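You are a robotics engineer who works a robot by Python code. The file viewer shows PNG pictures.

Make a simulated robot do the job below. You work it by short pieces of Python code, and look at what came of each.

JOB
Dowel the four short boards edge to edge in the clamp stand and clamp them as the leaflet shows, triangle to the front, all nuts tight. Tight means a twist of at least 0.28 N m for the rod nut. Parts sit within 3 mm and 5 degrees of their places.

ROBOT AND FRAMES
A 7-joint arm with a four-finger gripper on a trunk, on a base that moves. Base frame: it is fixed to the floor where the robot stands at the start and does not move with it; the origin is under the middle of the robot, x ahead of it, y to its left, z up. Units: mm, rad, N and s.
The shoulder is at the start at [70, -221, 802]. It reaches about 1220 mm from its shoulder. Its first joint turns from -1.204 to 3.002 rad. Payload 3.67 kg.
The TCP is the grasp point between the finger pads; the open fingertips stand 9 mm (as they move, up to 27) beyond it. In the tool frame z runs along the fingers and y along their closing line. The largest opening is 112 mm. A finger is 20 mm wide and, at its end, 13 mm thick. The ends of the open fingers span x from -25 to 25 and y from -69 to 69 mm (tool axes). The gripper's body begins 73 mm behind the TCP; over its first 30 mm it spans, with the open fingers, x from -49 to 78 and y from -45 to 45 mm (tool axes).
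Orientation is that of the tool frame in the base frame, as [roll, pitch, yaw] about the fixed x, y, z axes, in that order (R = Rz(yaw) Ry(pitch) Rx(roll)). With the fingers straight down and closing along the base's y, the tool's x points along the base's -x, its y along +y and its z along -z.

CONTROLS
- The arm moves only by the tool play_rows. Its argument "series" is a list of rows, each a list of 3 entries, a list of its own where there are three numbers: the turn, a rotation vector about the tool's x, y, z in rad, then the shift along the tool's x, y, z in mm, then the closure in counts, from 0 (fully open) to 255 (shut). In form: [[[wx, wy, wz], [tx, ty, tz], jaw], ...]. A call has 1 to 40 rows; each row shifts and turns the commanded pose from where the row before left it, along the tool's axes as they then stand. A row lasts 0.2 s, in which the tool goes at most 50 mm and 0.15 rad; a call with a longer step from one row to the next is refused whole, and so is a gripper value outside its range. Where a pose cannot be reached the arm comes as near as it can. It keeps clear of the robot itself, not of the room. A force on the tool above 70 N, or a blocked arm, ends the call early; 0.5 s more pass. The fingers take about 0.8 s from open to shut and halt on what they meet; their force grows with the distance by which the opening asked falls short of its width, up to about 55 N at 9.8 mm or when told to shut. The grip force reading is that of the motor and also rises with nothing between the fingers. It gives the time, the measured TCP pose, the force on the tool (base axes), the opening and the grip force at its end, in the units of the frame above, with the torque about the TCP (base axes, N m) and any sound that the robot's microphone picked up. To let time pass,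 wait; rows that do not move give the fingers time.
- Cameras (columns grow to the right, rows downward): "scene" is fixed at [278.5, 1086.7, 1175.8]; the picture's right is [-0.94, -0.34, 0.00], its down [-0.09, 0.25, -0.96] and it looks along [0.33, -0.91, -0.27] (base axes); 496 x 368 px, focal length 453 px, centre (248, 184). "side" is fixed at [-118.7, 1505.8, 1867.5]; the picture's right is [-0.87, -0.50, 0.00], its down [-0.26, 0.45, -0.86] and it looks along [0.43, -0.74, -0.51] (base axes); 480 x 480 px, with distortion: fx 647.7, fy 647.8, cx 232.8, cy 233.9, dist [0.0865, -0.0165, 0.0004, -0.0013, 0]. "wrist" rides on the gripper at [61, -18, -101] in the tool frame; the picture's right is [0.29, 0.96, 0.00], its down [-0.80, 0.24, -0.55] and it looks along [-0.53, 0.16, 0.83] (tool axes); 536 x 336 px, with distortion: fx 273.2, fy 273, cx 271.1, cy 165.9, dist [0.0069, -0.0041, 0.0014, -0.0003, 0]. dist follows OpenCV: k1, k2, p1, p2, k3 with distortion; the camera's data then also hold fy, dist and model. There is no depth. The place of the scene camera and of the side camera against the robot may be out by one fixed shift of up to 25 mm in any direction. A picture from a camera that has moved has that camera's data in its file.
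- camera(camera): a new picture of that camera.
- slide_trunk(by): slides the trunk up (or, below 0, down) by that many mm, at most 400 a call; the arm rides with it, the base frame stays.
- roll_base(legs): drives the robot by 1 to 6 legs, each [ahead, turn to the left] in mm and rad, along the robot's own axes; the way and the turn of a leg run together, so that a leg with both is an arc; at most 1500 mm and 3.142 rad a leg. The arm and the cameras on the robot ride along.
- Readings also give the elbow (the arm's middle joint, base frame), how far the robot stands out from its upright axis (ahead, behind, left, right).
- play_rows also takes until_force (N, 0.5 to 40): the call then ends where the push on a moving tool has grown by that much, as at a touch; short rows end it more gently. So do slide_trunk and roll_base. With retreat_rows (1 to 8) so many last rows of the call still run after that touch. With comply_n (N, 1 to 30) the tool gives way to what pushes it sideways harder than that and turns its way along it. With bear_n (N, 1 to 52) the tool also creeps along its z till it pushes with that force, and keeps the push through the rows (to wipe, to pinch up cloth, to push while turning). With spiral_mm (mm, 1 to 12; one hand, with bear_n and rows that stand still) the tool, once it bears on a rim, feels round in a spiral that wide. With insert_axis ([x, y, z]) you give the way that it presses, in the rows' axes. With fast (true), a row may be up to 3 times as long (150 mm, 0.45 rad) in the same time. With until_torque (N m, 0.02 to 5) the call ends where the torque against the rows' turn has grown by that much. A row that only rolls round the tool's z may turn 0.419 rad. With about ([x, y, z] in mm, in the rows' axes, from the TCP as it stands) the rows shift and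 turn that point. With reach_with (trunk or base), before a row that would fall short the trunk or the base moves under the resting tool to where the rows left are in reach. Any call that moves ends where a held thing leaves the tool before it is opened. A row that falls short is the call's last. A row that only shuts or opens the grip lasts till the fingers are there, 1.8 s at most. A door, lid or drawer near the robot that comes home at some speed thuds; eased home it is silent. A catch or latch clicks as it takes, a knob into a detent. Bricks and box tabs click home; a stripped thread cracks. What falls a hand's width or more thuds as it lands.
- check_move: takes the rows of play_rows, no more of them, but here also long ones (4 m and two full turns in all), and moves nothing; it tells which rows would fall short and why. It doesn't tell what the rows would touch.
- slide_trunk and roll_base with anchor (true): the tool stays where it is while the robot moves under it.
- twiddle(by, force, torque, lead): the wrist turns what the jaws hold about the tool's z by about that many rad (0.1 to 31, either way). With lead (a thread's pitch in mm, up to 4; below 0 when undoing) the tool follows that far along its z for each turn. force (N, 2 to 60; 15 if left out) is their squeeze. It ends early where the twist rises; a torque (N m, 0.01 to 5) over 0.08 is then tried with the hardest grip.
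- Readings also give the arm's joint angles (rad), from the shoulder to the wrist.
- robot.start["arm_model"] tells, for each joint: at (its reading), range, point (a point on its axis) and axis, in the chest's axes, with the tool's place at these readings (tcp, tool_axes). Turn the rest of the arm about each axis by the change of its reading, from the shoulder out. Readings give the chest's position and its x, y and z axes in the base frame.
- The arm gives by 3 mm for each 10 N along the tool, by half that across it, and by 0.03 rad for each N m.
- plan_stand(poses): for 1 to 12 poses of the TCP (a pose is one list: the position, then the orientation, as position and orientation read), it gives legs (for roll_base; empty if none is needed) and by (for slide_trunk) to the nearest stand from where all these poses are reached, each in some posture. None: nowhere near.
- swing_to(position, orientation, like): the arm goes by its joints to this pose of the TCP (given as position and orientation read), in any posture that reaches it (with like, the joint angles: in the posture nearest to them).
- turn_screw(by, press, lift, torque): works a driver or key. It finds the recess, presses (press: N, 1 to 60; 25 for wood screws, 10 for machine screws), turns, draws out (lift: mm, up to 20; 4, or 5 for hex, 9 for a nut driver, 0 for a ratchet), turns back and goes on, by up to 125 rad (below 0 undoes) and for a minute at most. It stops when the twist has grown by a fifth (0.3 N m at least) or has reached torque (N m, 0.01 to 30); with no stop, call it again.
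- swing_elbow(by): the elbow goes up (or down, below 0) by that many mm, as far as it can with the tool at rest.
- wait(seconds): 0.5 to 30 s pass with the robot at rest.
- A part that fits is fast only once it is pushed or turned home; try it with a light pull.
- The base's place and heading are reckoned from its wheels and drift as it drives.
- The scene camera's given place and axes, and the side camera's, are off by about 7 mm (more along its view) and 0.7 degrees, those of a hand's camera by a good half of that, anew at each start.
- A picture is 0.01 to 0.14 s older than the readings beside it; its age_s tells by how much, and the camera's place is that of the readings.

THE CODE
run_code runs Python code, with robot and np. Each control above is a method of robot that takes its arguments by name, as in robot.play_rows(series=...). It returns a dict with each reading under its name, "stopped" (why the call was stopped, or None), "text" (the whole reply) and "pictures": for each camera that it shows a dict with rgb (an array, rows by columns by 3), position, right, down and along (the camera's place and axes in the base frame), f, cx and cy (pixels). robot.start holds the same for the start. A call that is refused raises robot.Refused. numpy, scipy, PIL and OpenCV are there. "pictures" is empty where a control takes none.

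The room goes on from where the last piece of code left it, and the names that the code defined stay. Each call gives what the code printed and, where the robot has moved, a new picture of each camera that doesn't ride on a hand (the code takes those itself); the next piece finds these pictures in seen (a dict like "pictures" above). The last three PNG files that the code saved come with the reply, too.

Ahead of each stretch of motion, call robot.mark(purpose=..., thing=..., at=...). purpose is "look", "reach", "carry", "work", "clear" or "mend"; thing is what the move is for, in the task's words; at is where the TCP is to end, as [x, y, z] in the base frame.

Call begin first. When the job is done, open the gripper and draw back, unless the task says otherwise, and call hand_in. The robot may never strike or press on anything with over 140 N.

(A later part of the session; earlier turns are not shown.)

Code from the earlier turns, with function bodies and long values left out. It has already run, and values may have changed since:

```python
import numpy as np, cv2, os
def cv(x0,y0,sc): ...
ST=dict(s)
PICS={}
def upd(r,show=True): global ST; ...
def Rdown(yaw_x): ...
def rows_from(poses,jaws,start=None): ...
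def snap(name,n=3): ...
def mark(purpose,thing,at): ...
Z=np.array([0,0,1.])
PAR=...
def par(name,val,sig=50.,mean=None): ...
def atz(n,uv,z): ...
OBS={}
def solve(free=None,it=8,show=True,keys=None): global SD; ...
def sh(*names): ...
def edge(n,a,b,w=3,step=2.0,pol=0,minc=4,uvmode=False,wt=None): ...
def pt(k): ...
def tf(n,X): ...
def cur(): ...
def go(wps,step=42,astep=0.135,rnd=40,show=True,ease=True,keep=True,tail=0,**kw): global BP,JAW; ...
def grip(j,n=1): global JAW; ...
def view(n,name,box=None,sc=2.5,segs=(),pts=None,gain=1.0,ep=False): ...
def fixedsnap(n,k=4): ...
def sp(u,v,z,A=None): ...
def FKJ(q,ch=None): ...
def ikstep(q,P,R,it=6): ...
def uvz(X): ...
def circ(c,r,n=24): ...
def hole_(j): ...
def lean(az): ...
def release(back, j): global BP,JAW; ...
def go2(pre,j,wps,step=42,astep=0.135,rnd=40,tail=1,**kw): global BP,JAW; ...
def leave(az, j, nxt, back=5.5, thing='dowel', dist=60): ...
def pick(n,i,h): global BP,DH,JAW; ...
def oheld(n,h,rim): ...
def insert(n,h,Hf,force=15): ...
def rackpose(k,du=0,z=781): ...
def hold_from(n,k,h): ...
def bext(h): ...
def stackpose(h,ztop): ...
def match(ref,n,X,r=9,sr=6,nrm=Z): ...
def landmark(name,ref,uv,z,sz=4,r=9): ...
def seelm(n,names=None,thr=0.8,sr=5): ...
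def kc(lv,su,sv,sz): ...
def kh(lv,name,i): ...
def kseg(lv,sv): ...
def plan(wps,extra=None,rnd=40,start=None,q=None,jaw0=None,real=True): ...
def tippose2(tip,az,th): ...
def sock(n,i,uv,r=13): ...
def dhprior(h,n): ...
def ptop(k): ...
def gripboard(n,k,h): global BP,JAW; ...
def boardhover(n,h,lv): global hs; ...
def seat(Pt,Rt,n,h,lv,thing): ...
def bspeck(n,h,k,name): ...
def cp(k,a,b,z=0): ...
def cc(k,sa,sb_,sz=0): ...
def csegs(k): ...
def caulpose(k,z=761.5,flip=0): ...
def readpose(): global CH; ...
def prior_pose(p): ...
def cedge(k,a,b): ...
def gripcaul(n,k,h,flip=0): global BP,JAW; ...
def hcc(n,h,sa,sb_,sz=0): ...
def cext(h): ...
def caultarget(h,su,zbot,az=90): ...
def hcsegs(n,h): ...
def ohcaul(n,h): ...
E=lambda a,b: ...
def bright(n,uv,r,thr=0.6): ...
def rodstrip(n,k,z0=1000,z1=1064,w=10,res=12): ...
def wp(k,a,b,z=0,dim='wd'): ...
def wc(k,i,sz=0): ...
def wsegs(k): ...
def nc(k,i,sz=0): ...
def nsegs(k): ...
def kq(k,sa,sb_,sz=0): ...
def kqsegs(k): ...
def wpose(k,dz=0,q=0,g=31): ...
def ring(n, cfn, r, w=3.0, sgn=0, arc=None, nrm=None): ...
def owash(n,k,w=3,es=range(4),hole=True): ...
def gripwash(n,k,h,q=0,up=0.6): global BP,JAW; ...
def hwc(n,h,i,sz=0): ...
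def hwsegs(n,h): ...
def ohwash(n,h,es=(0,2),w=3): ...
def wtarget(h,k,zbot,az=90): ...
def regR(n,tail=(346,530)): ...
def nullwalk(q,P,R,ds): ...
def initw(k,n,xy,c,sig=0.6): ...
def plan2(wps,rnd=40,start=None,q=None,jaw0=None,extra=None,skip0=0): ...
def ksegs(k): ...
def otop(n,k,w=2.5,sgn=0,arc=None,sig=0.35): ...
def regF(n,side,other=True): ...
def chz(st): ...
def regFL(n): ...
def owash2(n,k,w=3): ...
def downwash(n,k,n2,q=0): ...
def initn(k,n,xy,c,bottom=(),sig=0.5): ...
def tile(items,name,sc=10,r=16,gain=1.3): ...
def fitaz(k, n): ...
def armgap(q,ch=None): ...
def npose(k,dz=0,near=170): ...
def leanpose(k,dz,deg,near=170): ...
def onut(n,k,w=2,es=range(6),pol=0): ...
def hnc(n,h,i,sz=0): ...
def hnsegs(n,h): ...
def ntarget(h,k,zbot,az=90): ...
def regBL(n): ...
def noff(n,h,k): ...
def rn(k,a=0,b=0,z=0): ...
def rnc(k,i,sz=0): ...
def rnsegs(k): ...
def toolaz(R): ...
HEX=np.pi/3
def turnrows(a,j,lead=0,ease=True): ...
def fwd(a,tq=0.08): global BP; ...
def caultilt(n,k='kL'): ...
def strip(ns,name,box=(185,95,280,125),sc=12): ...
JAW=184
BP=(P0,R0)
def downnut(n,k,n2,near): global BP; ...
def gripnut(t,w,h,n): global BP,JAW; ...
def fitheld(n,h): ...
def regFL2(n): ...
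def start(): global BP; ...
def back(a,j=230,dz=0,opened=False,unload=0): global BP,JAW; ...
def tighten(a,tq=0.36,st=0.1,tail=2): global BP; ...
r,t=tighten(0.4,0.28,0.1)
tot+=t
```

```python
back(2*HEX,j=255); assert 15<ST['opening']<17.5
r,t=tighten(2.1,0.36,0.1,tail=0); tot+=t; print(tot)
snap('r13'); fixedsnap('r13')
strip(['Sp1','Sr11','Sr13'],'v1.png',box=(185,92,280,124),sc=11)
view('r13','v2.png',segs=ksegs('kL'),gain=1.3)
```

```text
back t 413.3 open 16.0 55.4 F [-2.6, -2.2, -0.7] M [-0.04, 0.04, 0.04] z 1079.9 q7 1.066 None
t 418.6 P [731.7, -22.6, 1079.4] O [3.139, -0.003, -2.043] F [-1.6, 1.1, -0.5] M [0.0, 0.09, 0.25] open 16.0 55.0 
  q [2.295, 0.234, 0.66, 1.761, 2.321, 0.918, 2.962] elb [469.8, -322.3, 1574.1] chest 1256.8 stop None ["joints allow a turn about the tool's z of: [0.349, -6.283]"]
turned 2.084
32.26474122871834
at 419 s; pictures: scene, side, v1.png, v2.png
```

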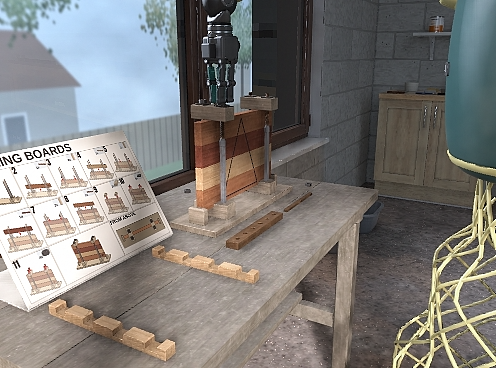

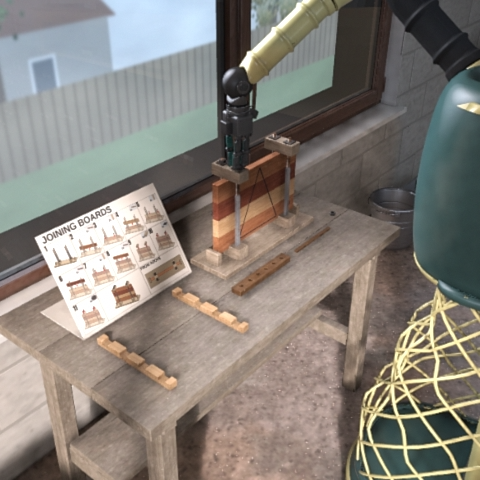

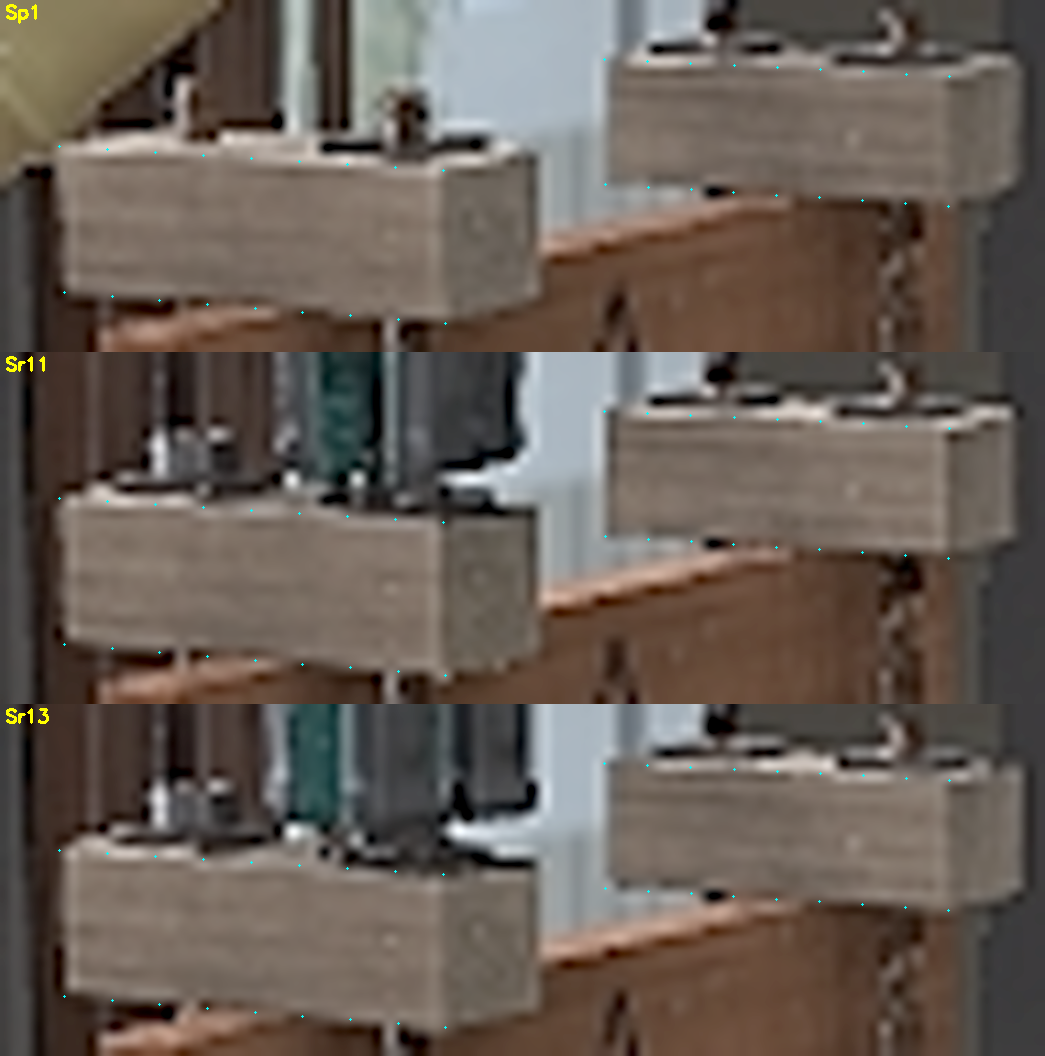

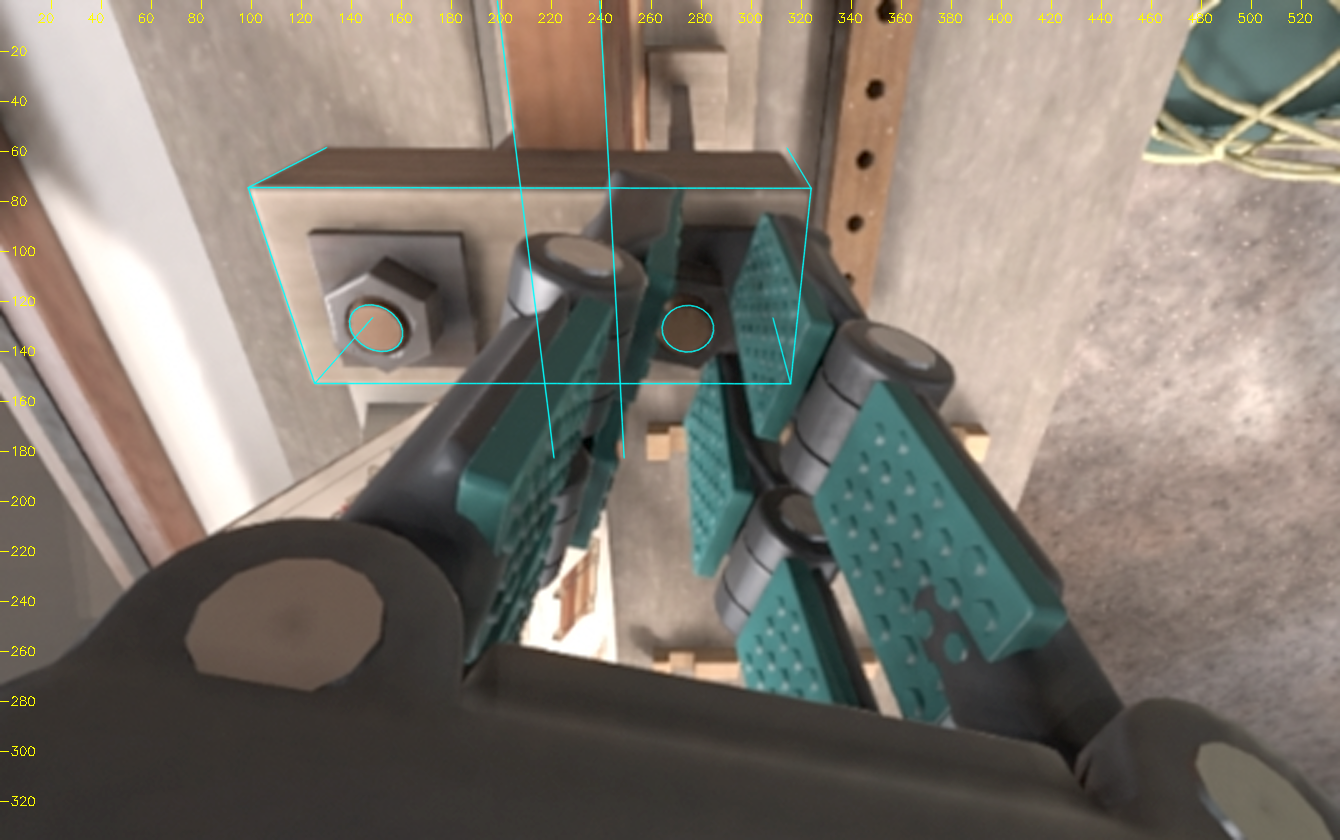

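```python
back(2*HEX,j=255); assert 15<ST['opening']<17.5
r,t=tighten(2.1,0.38,0.07,tail=0); tot+=t; print(tot); print(r['text'])
snap('r14'); fixedsnap('r14')
strip(['Sp1','Sr14'],'v1.png',box=(185,92,280,124),sc=11)
view('r14','v2.png',segs=ksegs('kL'),gain=1.3)
```

```text
back t 421.2 open 16.0 55.1 F [0.0, -0.4, -0.4] M [-0.02, 0.04, 0.12] z 1080.0 q7 1.072 None
t 425.1 P [730.9, -23.0, 1080.0] O [3.137, 0.003, -0.696] F [0.0, -1.4, 1.1] M [-0.04, 0.0, 0.06] open 16.1 55.0 
  q [2.155, 0.37, 0.876, 1.761, 2.086, 1.084, 1.758] elb [496.5, -384.3, 1511.8] chest 1256.8 stop stopped in row 12: the torque grew by the amount asked; the commanded pose is now the measured one ["joints allow a turn about the tool's z of: [1.745, -4.887]", 'stopped in row 12: the torque grew by the amount asked; the commanded pose is now the measured one']
turned 0.734
32.998741228718345
time: 425.1
position: [730.9, -23.0, 1080.0]
orientation: [3.137, 0.003, -0.696]
force: [0.0, -1.4, 1.1]
moment: [-0.04, 0.0, 0.06]
opening: 16.1
grip_force: 55.0
joint angles: [2.155, 0.37, 0.876, 1.761, 2.086, 1.084, 1.758]
elbow: [496.5, -384.3, 1511.8]
joints allow a turn about the tool's z of: [1.745, -4.887]
trunk travel left (down, up): [-705.0, 135.0]
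robot x, y, heading: [3.7, -1.3, -0.004]
stands out: [815.0, 280.0, 300.0, 475.0]
chest position: [0.6, -0.9, 1256.8]
chest axes: [[1.0, -0.0002, -0.0002], [0.0002, 1.0, 0.0004], [0.0002, -0.0004, 1.0]]
stopped in row 12: the torque grew by the amount asked; the commanded pose is now the measured one
at 425 s; pictures: scene, side, v1.png, v2.png
```

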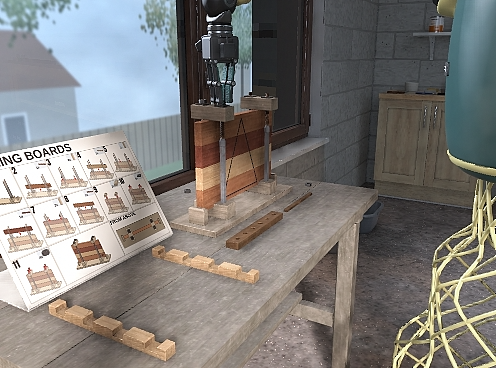

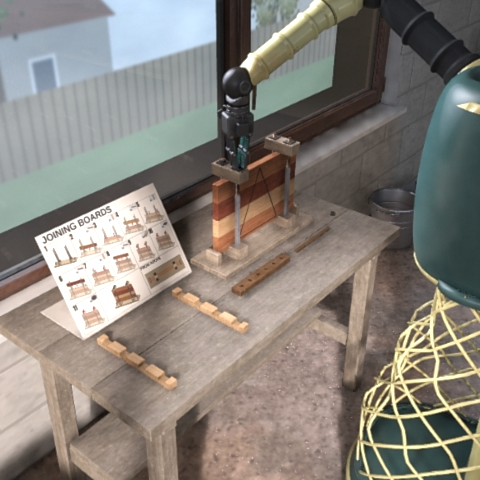

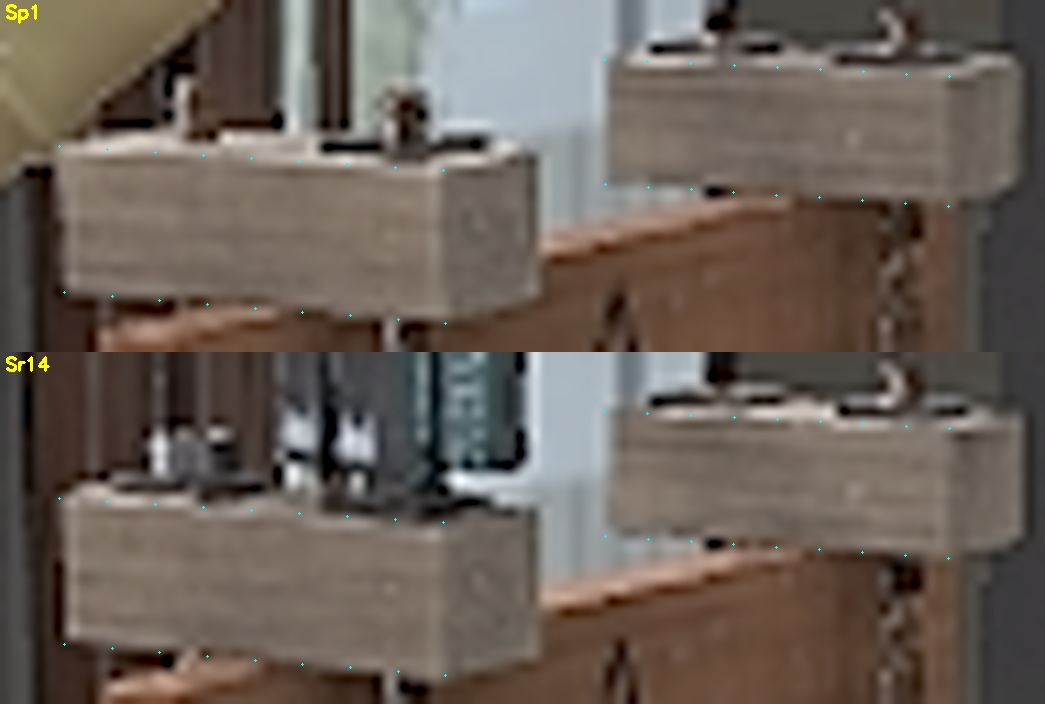

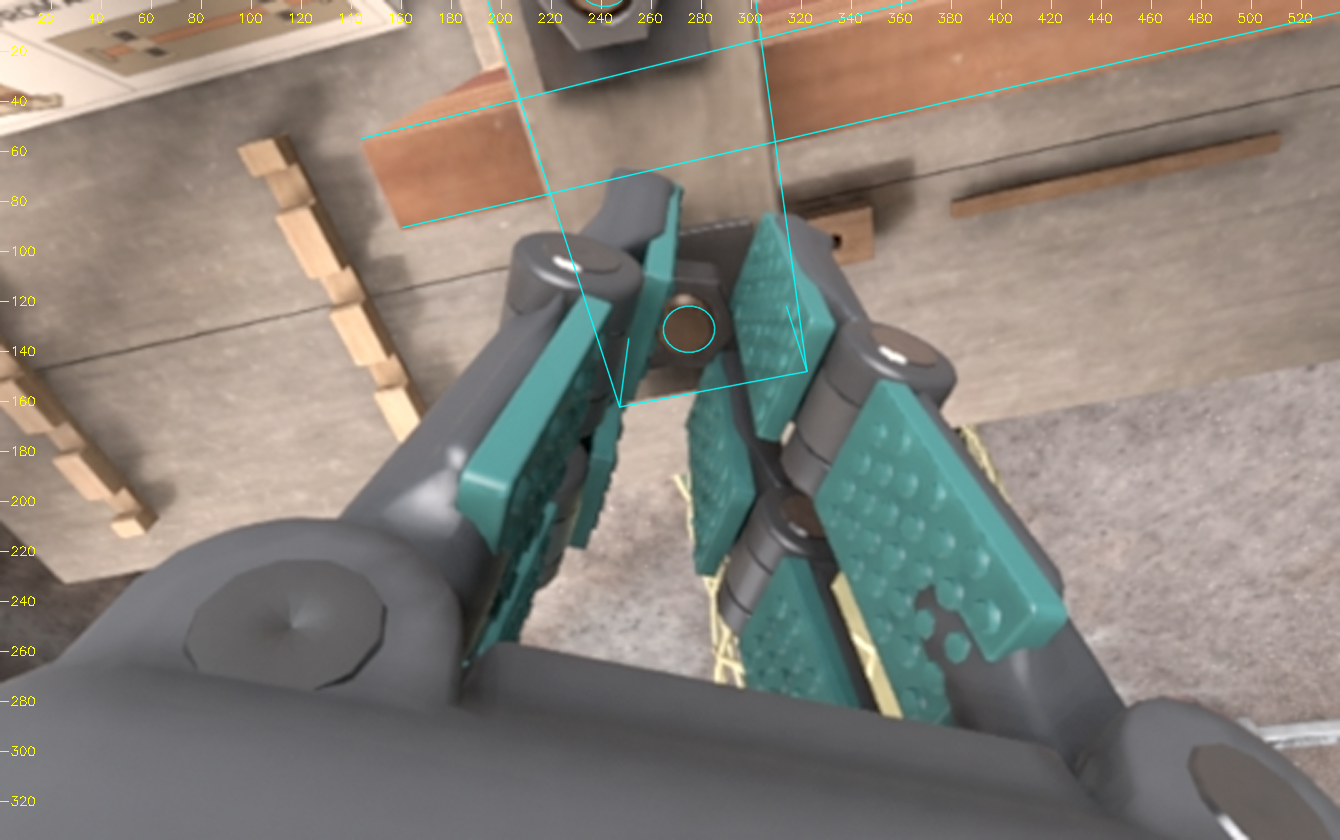

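```python
def hop(k,az_near,ztop):
    # from the nut in the fingers over to nut k, unwinding the wrist on the way
    global JAW,BP
    P0,R0=cur(); a0=np.degrees(toolaz(R0)); a1=np.degrees(PAR['r'+k][1]*1e-3)-30; a1=az_near+(a1-az_near+30)%60-30
    T=PAR['t'+k]; P1=np.array([T[0],T[1],ztop+22.0]); N=max(9,int(np.ceil(abs(a1-a0)/23))); poses=[]
    for i in range(1,N+1):
        s=np.clip((i-2)/(N-3.0),0,1); s=s*s*(3-2*s); up=min(1,i/2)
        poses.append((P0+(P1-P0)*s+Z*22*up,Rdown(a0+(a1-a0)*i/N)))
    rows=[[[0,0,0],[0,0,0],184]]+rows_from(poses,[184]*N)
    print(a0,a1,N,robot.check_move(series=rows)['text'])
    mark('reach','nut',P1)
    r=robot.play_rows(series=rows+[[[0,0,0],[0,0,0],184]],fast=True); upd(r); JAW=184
    P,R=readpose(); print('err',P-poses[-1][0]); assert not r['stopped'] and np.linalg.norm((P-P1)[:2])<3
    BP=(P,R); go([(P1,poses[-1][1])],step=8,until_force=4,tail=1)
par('rLF',[1056.0,(toolaz(cur()[1])+np.pi/6)*1e3],[1,100])
hop('LB',225,1057.3)
snap('r15'); n='r15'; view(n,'v1.png',segs=ksegs('kL')+rnsegs('LB')+rnsegs('LF'),gain=1.4)
```

```text
-39.81642793898092 225.19538667088761 12 every row is in reach
t 428.7 P [791.0, -33.8, 1100.6] O [3.139, 0.004, -2.349] F [-0.7, -1.1, 1.0] M [0.02, 0.02, 0.0] open 31.3 0.0 
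  q [1.824, 0.496, 1.342, 1.606, 1.791, 1.456, -2.861] elb [530.7, -437.7, 1367.5] chest 1256.3 stop None ["joints allow a turn about the tool's z of: [6.283, -0.175]"]
err [-0.14  0.17 -0.79]
t 430.0 P [791.6, -34.6, 1080.4] O [-3.136, -0.003, -2.353] F [0.7, 0.4, 0.2] M [0.04, 0.03, 0.05] open 31.3 0.2 
  q [1.808, 0.492, 1.325, 1.611, 1.77, 1.438, -2.854] elb [535.4, -436.2, 1358.2] chest 1256.3 stop None ["joints allow a turn about the tool's z of: [6.283, -0.175]"]
  err [ 0.   -0.24  0.73] [-6.54 -2.51  1.62] rows 5
at 430 s; pictures: scene, side, v1.png
```

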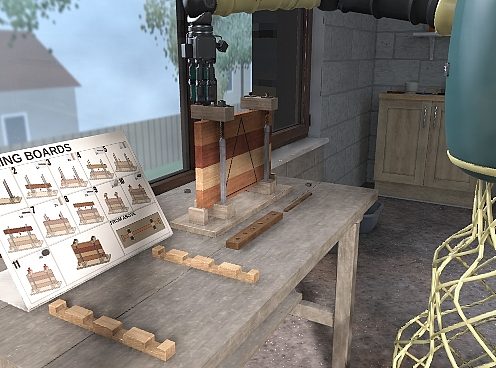

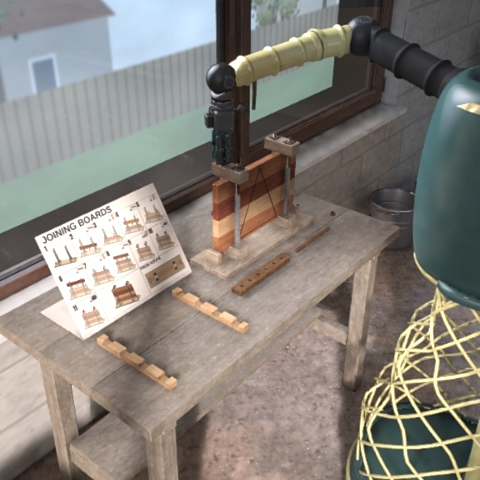

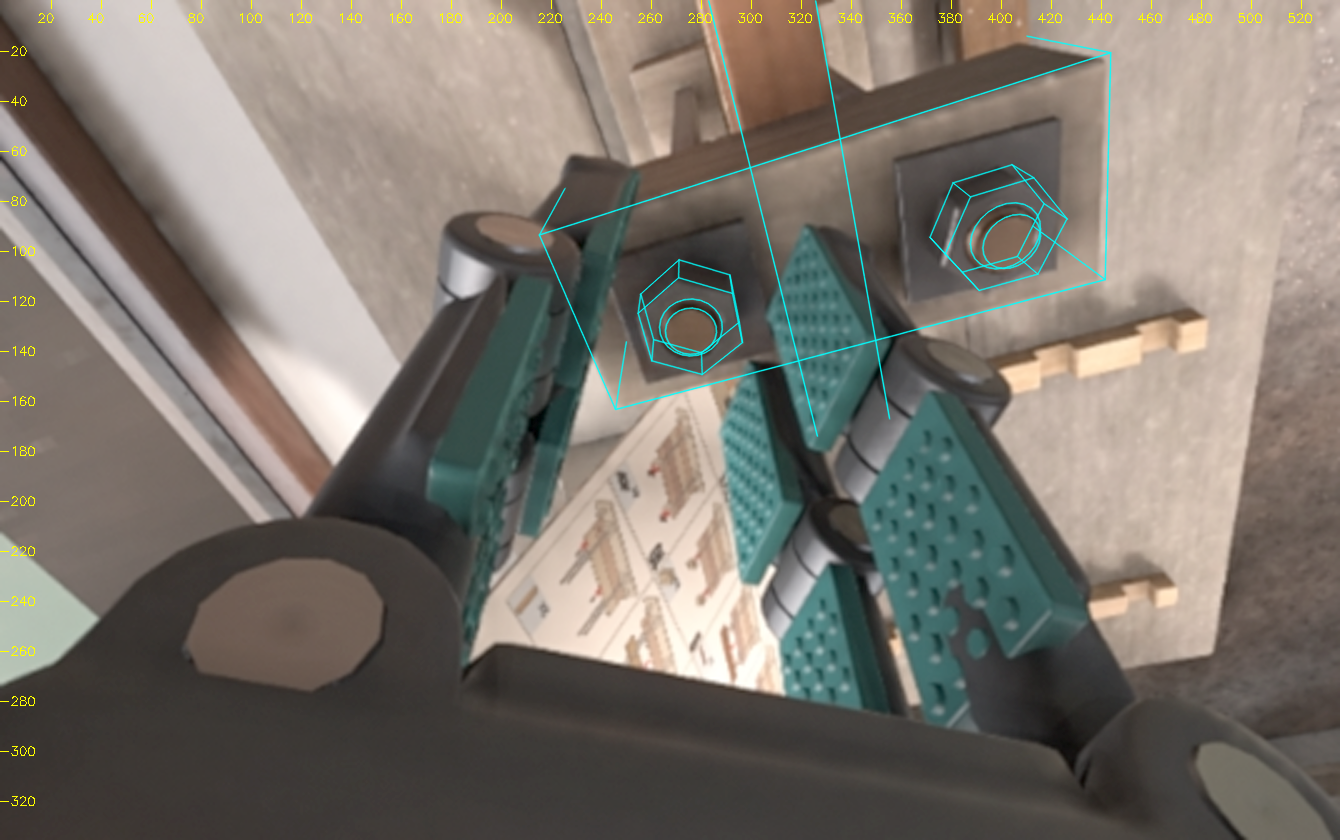

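```python
mark('work','nut',cur()[0]-Z*1.5)
grip(255); assert 15<ST['opening']<17.5
r,t=tighten(5.2,0.40,0.13,tail=0); totLB=27.3+t; print(totLB)
snap('r16'); fixedsnap('r16')
strip(['Sp1','Sr16'],'v1.png',box=(185,92,280,124),sc=11)
view('r16','v2.png',segs=ksegs('kL'),gain=1.3)
```

```text
t 430.7 P [790.5, -33.7, 1079.5] O [-3.139, -0.001, -2.349] F [-1.7, 2.7, -0.2] M [-0.02, 0.02, 0.04] open 15.9 54.9 
  q [1.806, 0.492, 1.326, 1.611, 1.772, 1.436, -2.854] elb [535.4, -436.2, 1358.2] chest 1256.3 stop None ['mean force: [-0.99, 1.53, 0.22]', "joints allow a turn about the tool's z of: [6.283, -0.175]"]
t 439.1 P [791.2, -33.6, 1078.3] O [-3.139, 0.004, -0.225] F [0.0, 2.0, -1.0] M [0.07, 0.02, -0.09] open 15.9 54.8 
  q [2.037, 0.4, 0.984, 1.607, 2.021, 1.197, 1.218] elb [518.7, -394.3, 1461.9] chest 1259.4 stop stopped in row 34: the torque grew by the amount asked; the commanded pose is now the measured one ["joints allow a turn about the tool's z of: [2.269, -4.189]", 'stopped in row 34: the torque grew by the amount asked; the commanded pose is now the measured one']
turned 4.159
31.459185307179588
at 439 s; pictures: scene, side, v1.png, v2.png
```

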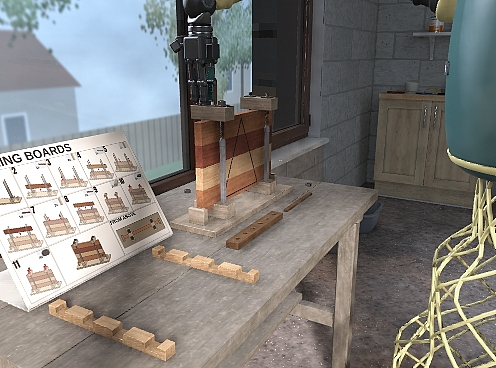

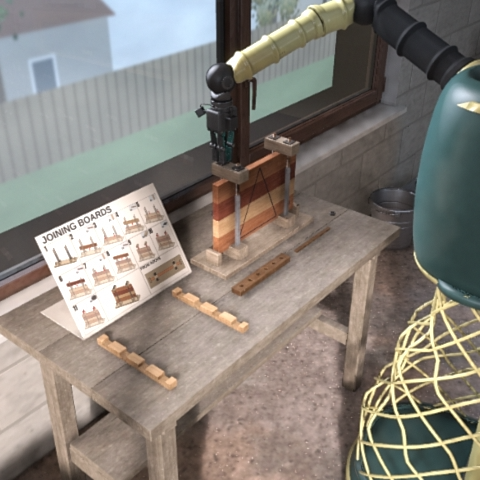

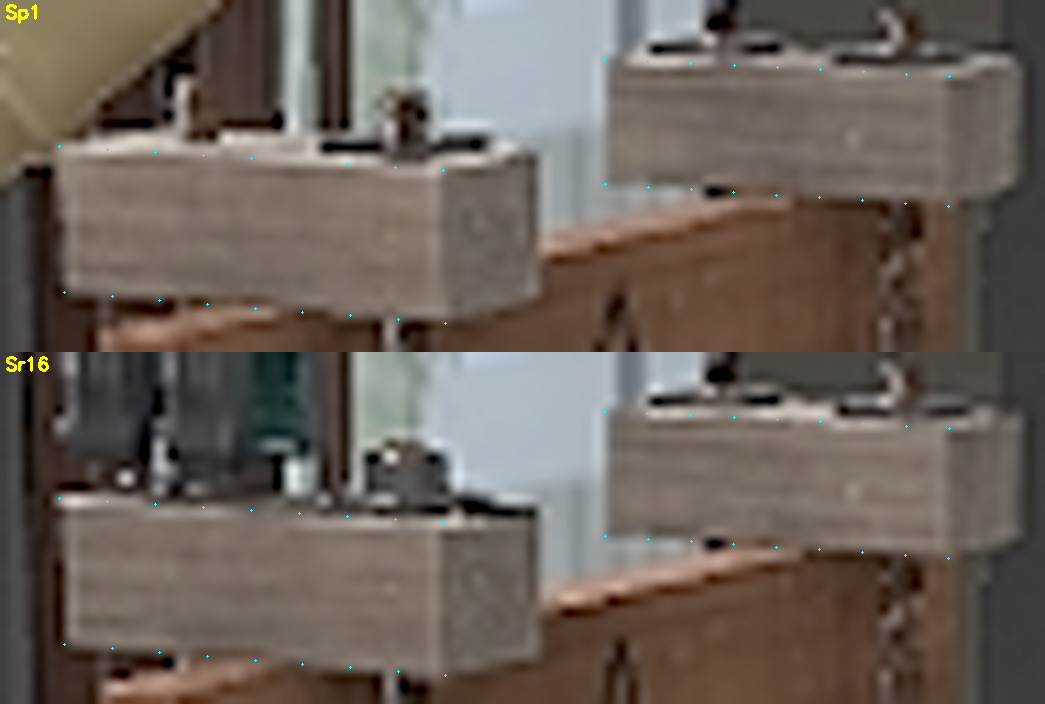

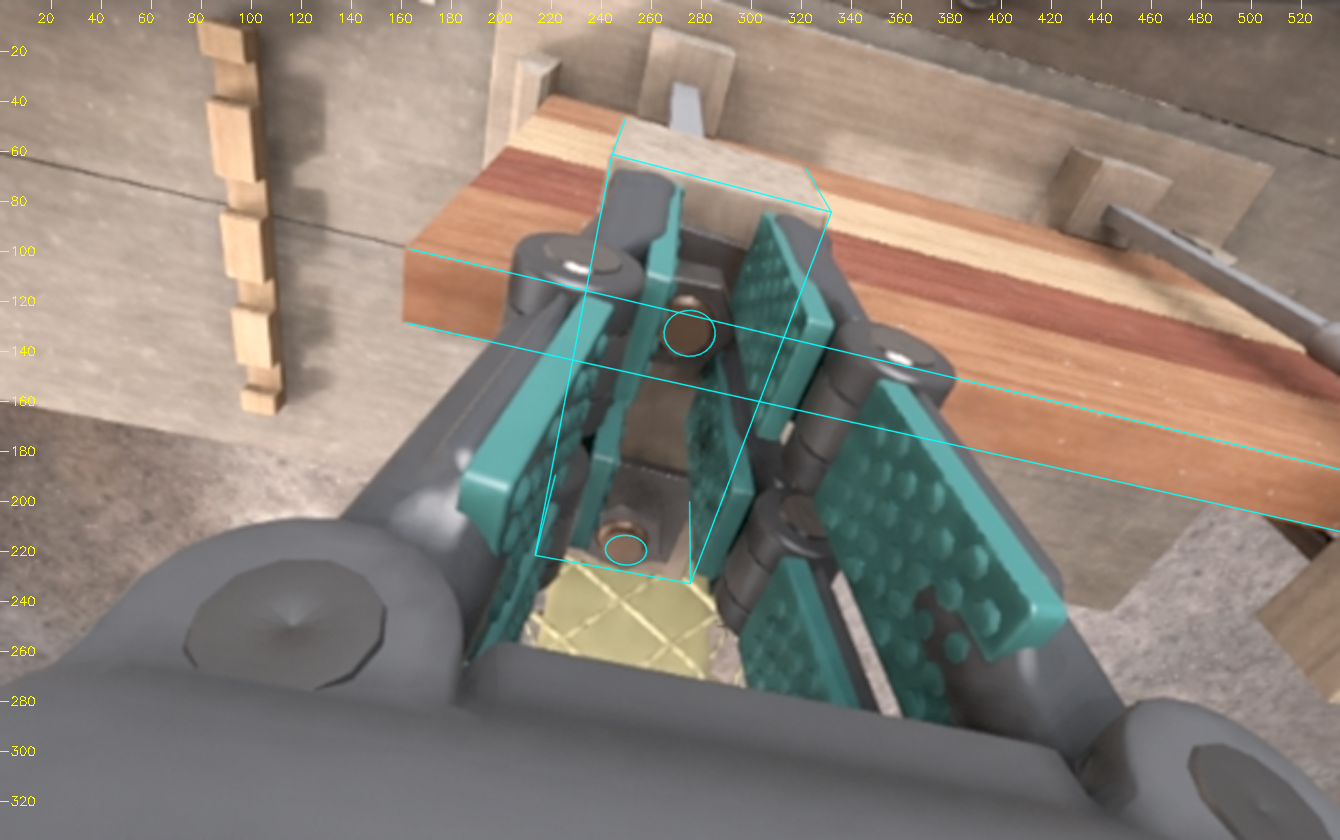

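```python
def proof(a=0.12):
    global BP
    y0=ST['orientation'][2]
    r=robot.play_rows(series=[[[0,0,a/3],[0,0,0],255]]*3+[[[0,0,0],[0,0,0],255]],until_torque=0.75); upd(r); BP=None
    print('turned',round((y0-r['orientation'][2]+np.pi)%(2*np.pi)-np.pi,3),'twist',r['moment'][2]); return r
proof(); snap('r17')
tile([(n,tf(n,[0,0,21.6])(PAR),[]) for n in('r16','r17')],'v1.png',r=36,sc=7,gain=2.0)
```

```text
t 440.7 P [791.2, -33.6, 1078.3] O [3.14, 0.006, -0.335] F [-1.3, 1.0, 1.8] M [0.03, 0.05, 0.42] open 16.7 54.8 
  q [2.046, 0.393, 0.969, 1.606, 2.033, 1.19, 1.321] elb [517.8, -393.0, 1464.0] chest 1259.4 stop None ["joints allow a turn about the tool's z of: [2.094, -4.363]"]
turned 0.11 twist 0.42
at 441 s; pictures: scene, side, v1.png
```

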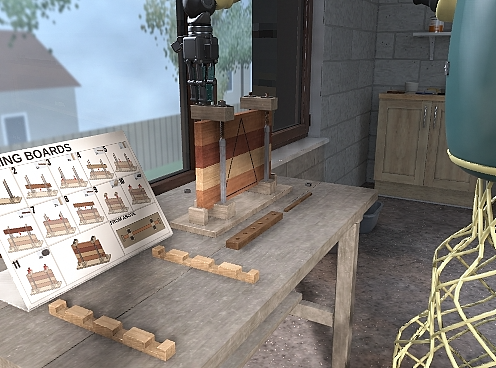

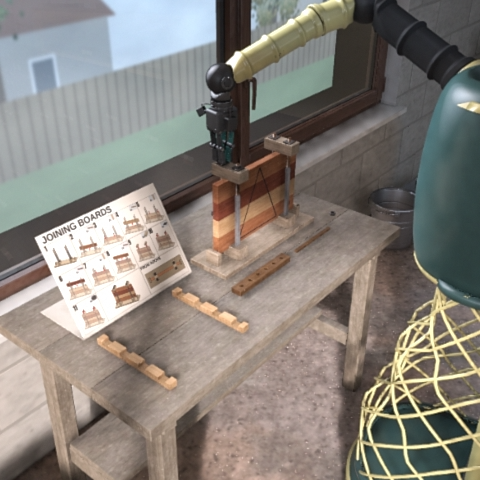

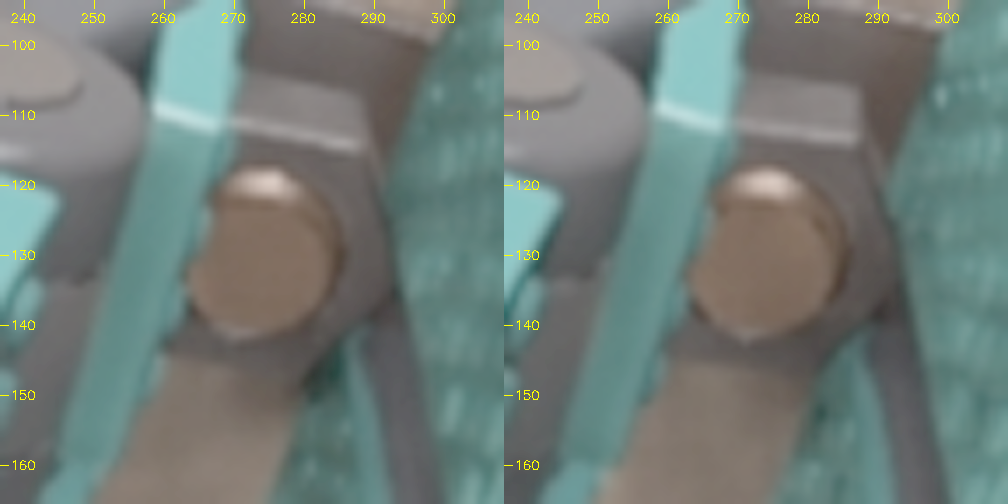

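```python
par('rLB',[1056.1,(toolaz(PICS['r16']['R'])+np.pi/6)*1e3],[1,100])
CH=chz(ST); P0,R0=cur(); a0=np.degrees(toolaz(R0)); Pn,Rn=npose('NB',45,170); a1=np.degrees(toolaz(Rn)); print(a0,a1,uvz(Pn))
A=lambda s:Rdown(a0+(a1-a0)*s)
wps=[(P0+Z*40,A(0.12),184),(sp(20,190,1110),A(0.62),184),(Pn+Z*170,Rn,184)]
q=plan2(wps,rnd=70,jaw0=184,skip0=3); z0=FKJ(q)[2][3][2]
for i in range(20):
    if i%3==1: print(round(FKJ(q)[2][3][2]-z0),q,armgap(ikstep(ikstep(q,Pn+Z*60,Rn,4),Pn-Z*45,Rn,8)))
    q=nullwalk(q,Pn+Z*170,Rn,0.1)
```

```text
-19.18519096352727 165.9213982171452 [-49.01 230.84 795.8 ]
clear {'caulL': (34.4, 0), 'LB': (20.0, 0), 'LF': (35.9, 0)} of 51
arm (180, 'RB') margins [0.92 0.8  1.34 0.91 0.83 0.59 0.64] end [ 1.66  0.53  1.22  1.1   1.78  1.34 -2.36] elbow [ 535. -455. 1289.]
every row is in reach
13 [ 1.69  0.52  1.15  1.1   1.83  1.31 -2.37] (34, 'caulR')
51 [ 1.79  0.47  0.95  1.1   2.    1.21 -2.4 ] (47, 'caulR')
86 [ 1.86  0.41  0.76  1.1   2.18  1.13 -2.46] (55, 'RB')
115 [ 1.93  0.34  0.57  1.1   2.37  1.05 -2.53] (63, 'RB')
137 [ 1.97  0.26  0.4   1.1   2.57  0.99 -2.62] (70, 'RB')
152 [ 2.    0.17  0.24  1.1   2.78  0.94 -2.73] (76, 'caulR')
160 [ 2.02  0.09  0.09  1.1   2.99  0.92 -2.84] (81, 'caulR')
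at 441 s; pictures: scene, side
```

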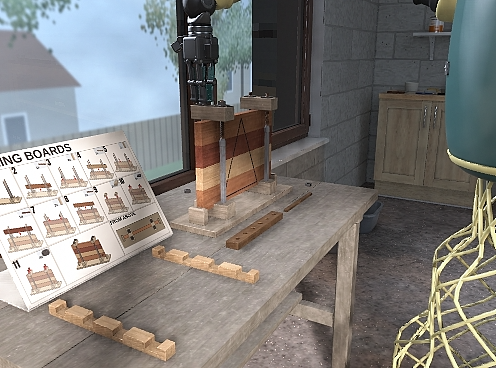

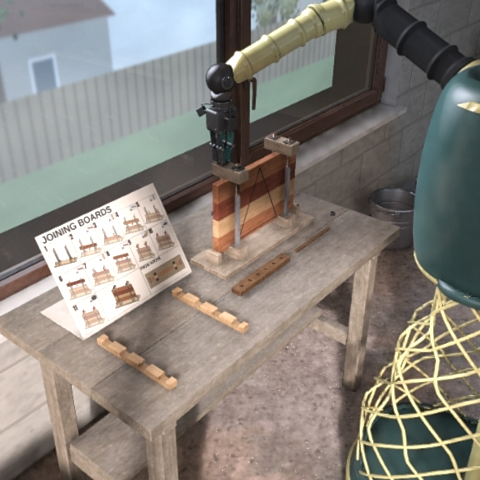

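```python
mark('clear','nut',P0+Z*40)
r=robot.play_rows(series=release(0,184)); upd(r,False); JAW=184; BP=None
snap('r18')
mark('reach','nut',npose('NB')[0])
go(wps,rnd=70,astep=0.145)
r=robot.swing_elbow(by=122); upd(r); BP=None; CH=chz(ST)
q=np.array(ST['joint angles']); g=armgap(ikstep(ikstep(q,Pn+Z*60,Rn,4),Pn-Z*45,Rn,8)); print(g)
assert g[0]>58
go([(Pn,Rn,184)],tail=1); CH=chz(ST); q=np.array(ST['joint angles']); print(armgap(q),armgap(ikstep(q,Pn-Z*45,Rn,8)))
snap('s1'); n='s1'; onut(n,'NB')
for k in [k for k in OBS if k.startswith('NBp1')]: OBS.pop(k)
solve(free=['NB','p_s1']); onut(n,'NB'); solve(free=['NB','p_s1']); sh('NB','p_s1')
view(n,'v1.png',segs=nsegs('NB'),gain=1.2)
view('r18','v2.png',box=(215,50,345,245),sc=5,gain=1.5)
```

```text
t 446.8 P [956.3, -247.1, 965.2] O [-3.141, -0.005, 2.893] F [-0.2, 0.5, 0.4] M [0.0, 0.02, -0.01] open 30.6 0.2 
  q [1.669, 0.531, 1.213, 1.107, 1.789, 1.339, -2.358] elb [537.5, -451.2, 1294.7] chest 1259.4 stop None ["joints allow a turn about the tool's z of: [5.76, -0.524]"]
  err [-0.74 -1.05  0.47] [-0.44  3.5  -2.9 ] rows 25
t 448.7 P [956.2, -247.6, 965.1] O [-3.141, -0.002, 2.89] F [-0.8, -0.2, -0.5] M [0.0, -0.03, 0.02] open 30.6 0.0 
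  q [1.941, 0.323, 0.538, 1.108, 2.407, 1.037, -2.543] elb [546.6, -365.5, 1409.8] chest 1256.8 stop None []
(64, 'RB')
t 450.5 P [957.4, -245.9, 798.1] O [3.141, 0.0, 2.891] F [0.8, 0.2, 0.3] M [-0.01, -0.03, -0.05] open 30.6 0.0 
  q [1.7, 0.278, 0.534, 0.965, 2.396, 0.906, -2.574] elb [575.3, -343.9, 1294.6] chest 1260.1 stop None ["joints allow a turn about the tool's z of: [5.76, -0.524]"]
  err [0.75 0.07 2.23] [ 1.   -0.26 -5.  ] rows 8
(97, 'RB') (64, 'RB')
hole [-0.61  0.15] 6.24 0.05 48
no edge NBs1e2
hole [-0.38  0.9 ] 6.26 0.05 48
  res NBs1e0 (np.float64(0.81), np.float64(0.15))
NB [ 956.57 -246.43  269.99] +- [ 0.64  0.62 44.63]
p_s1 [ 0.    0.01  0.48  0.05  0.03 -0.  ] +- [0.6  0.6  0.56 1.3  1.3  1.3 ]
at 451 s; pictures: scene, side, v1.png, v2.png
```

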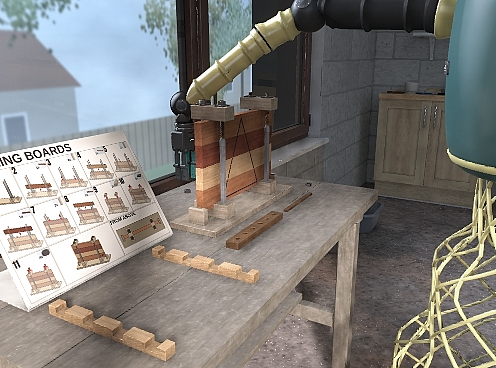

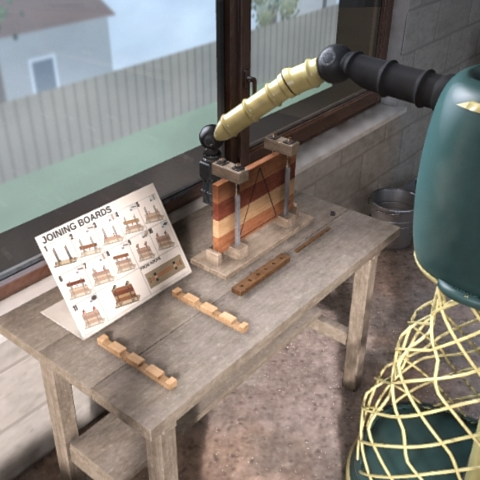

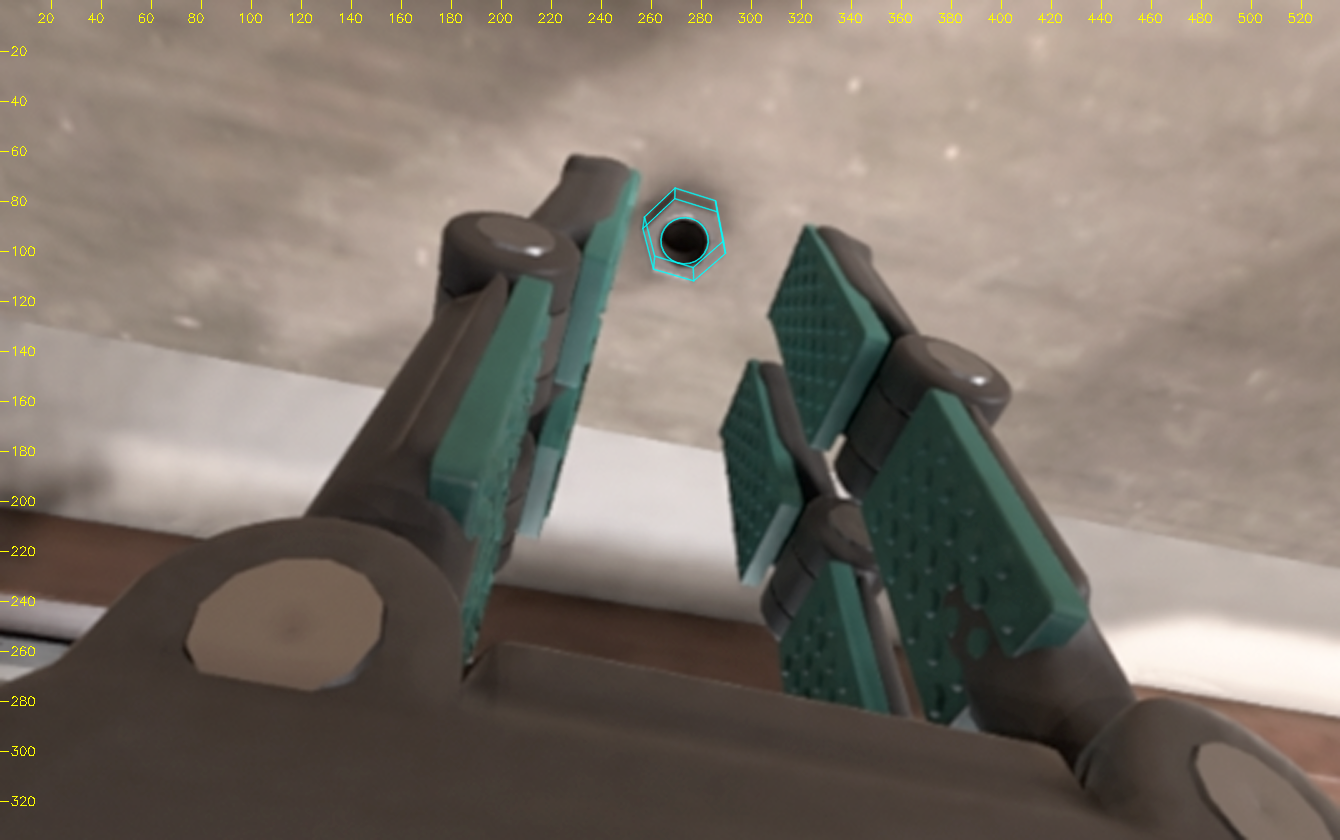

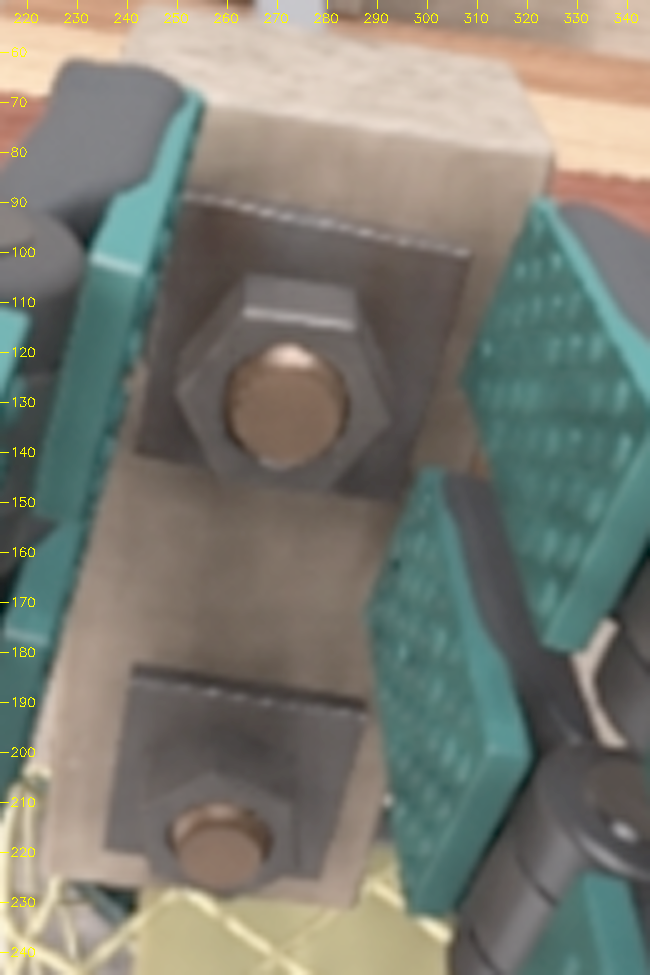

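```python
t,w=downnut('s1','NB','s2',170); print(armgap(np.array(ST['joint angles'])))
assert np.hypot(*t[:2])<2.5 and 20.3<t[2]<23 and abs(w[2])<0.12
gripnut(t,w,'hnB','s3')
def eang(n,p,q,z):
    X=atz(n,[p,q],z); e=edge(n,X[0],X[1],w=2,step=1.2); Y=uvz(atz(n,e,z)); d=np.linalg.svd(Y[:,:2]-Y[:,:2].mean(0))[2][0]; return round(float((np.degrees(np.arctan2(d[1],d[0]))+45)%90-45),1)
c=cv(215,50,5)
print('LB washer',eang('r18',c(200,196),c(460,249),1046.3),eang('r18',c(467,275),c(405,485),1046.3),'LF washer',eang('r18',c(145,682),c(355,714),1046.3),eang('r18',c(128,700),c(107,840),1046.3),'caul',eang('r18',c(215,102),c(540,150),1042.7))
```

```text
t 452.5 P [954.8, -247.2, 748.7] O [3.141, -0.002, 2.891] F [0.5, -0.7, 0.0] M [0.03, 0.01, -0.04] open 30.6 0.0 
  q [1.62, 0.267, 0.555, 0.902, 2.379, 0.887, -2.587] elb [576.6, -339.1, 1252.9] chest 1260.1 stop None ["joints allow a turn about the tool's z of: [5.76, -0.524]"]
  err [-1.09 -0.19 -1.36] [1.65 0.83 4.15] rows 5
hole [0.61 0.48] 6.27 0.08 48
  res NBs1e0 (np.float64(0.84), np.float64(0.15))
[ 955.54 -246.91  749.83] [-1.03  0.92 20.65] [ 1.81 -1.26  8.5 ]
(63, 'RB')
t 453.6 P [957.3, -246.5, 749.9] O [-3.141, 0.003, 2.882] F [-0.2, -0.2, 1.6] M [0.01, -0.02, 0.0] open 16.3 54.4 
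  q [1.632, 0.262, 0.536, 0.908, 2.398, 0.883, -2.583] elb [578.4, -336.8, 1255.4] chest 1255.0 stop None ['mean force: [-0.08, -0.09, 0.31]', "joints allow a turn about the tool's z of: [5.76, -0.524]"]
LB washer 4.3 3.5 LF washer 3.5 2.9 caul 1.0
at 454 s; pictures: scene, side, v1.png, v2.png
```

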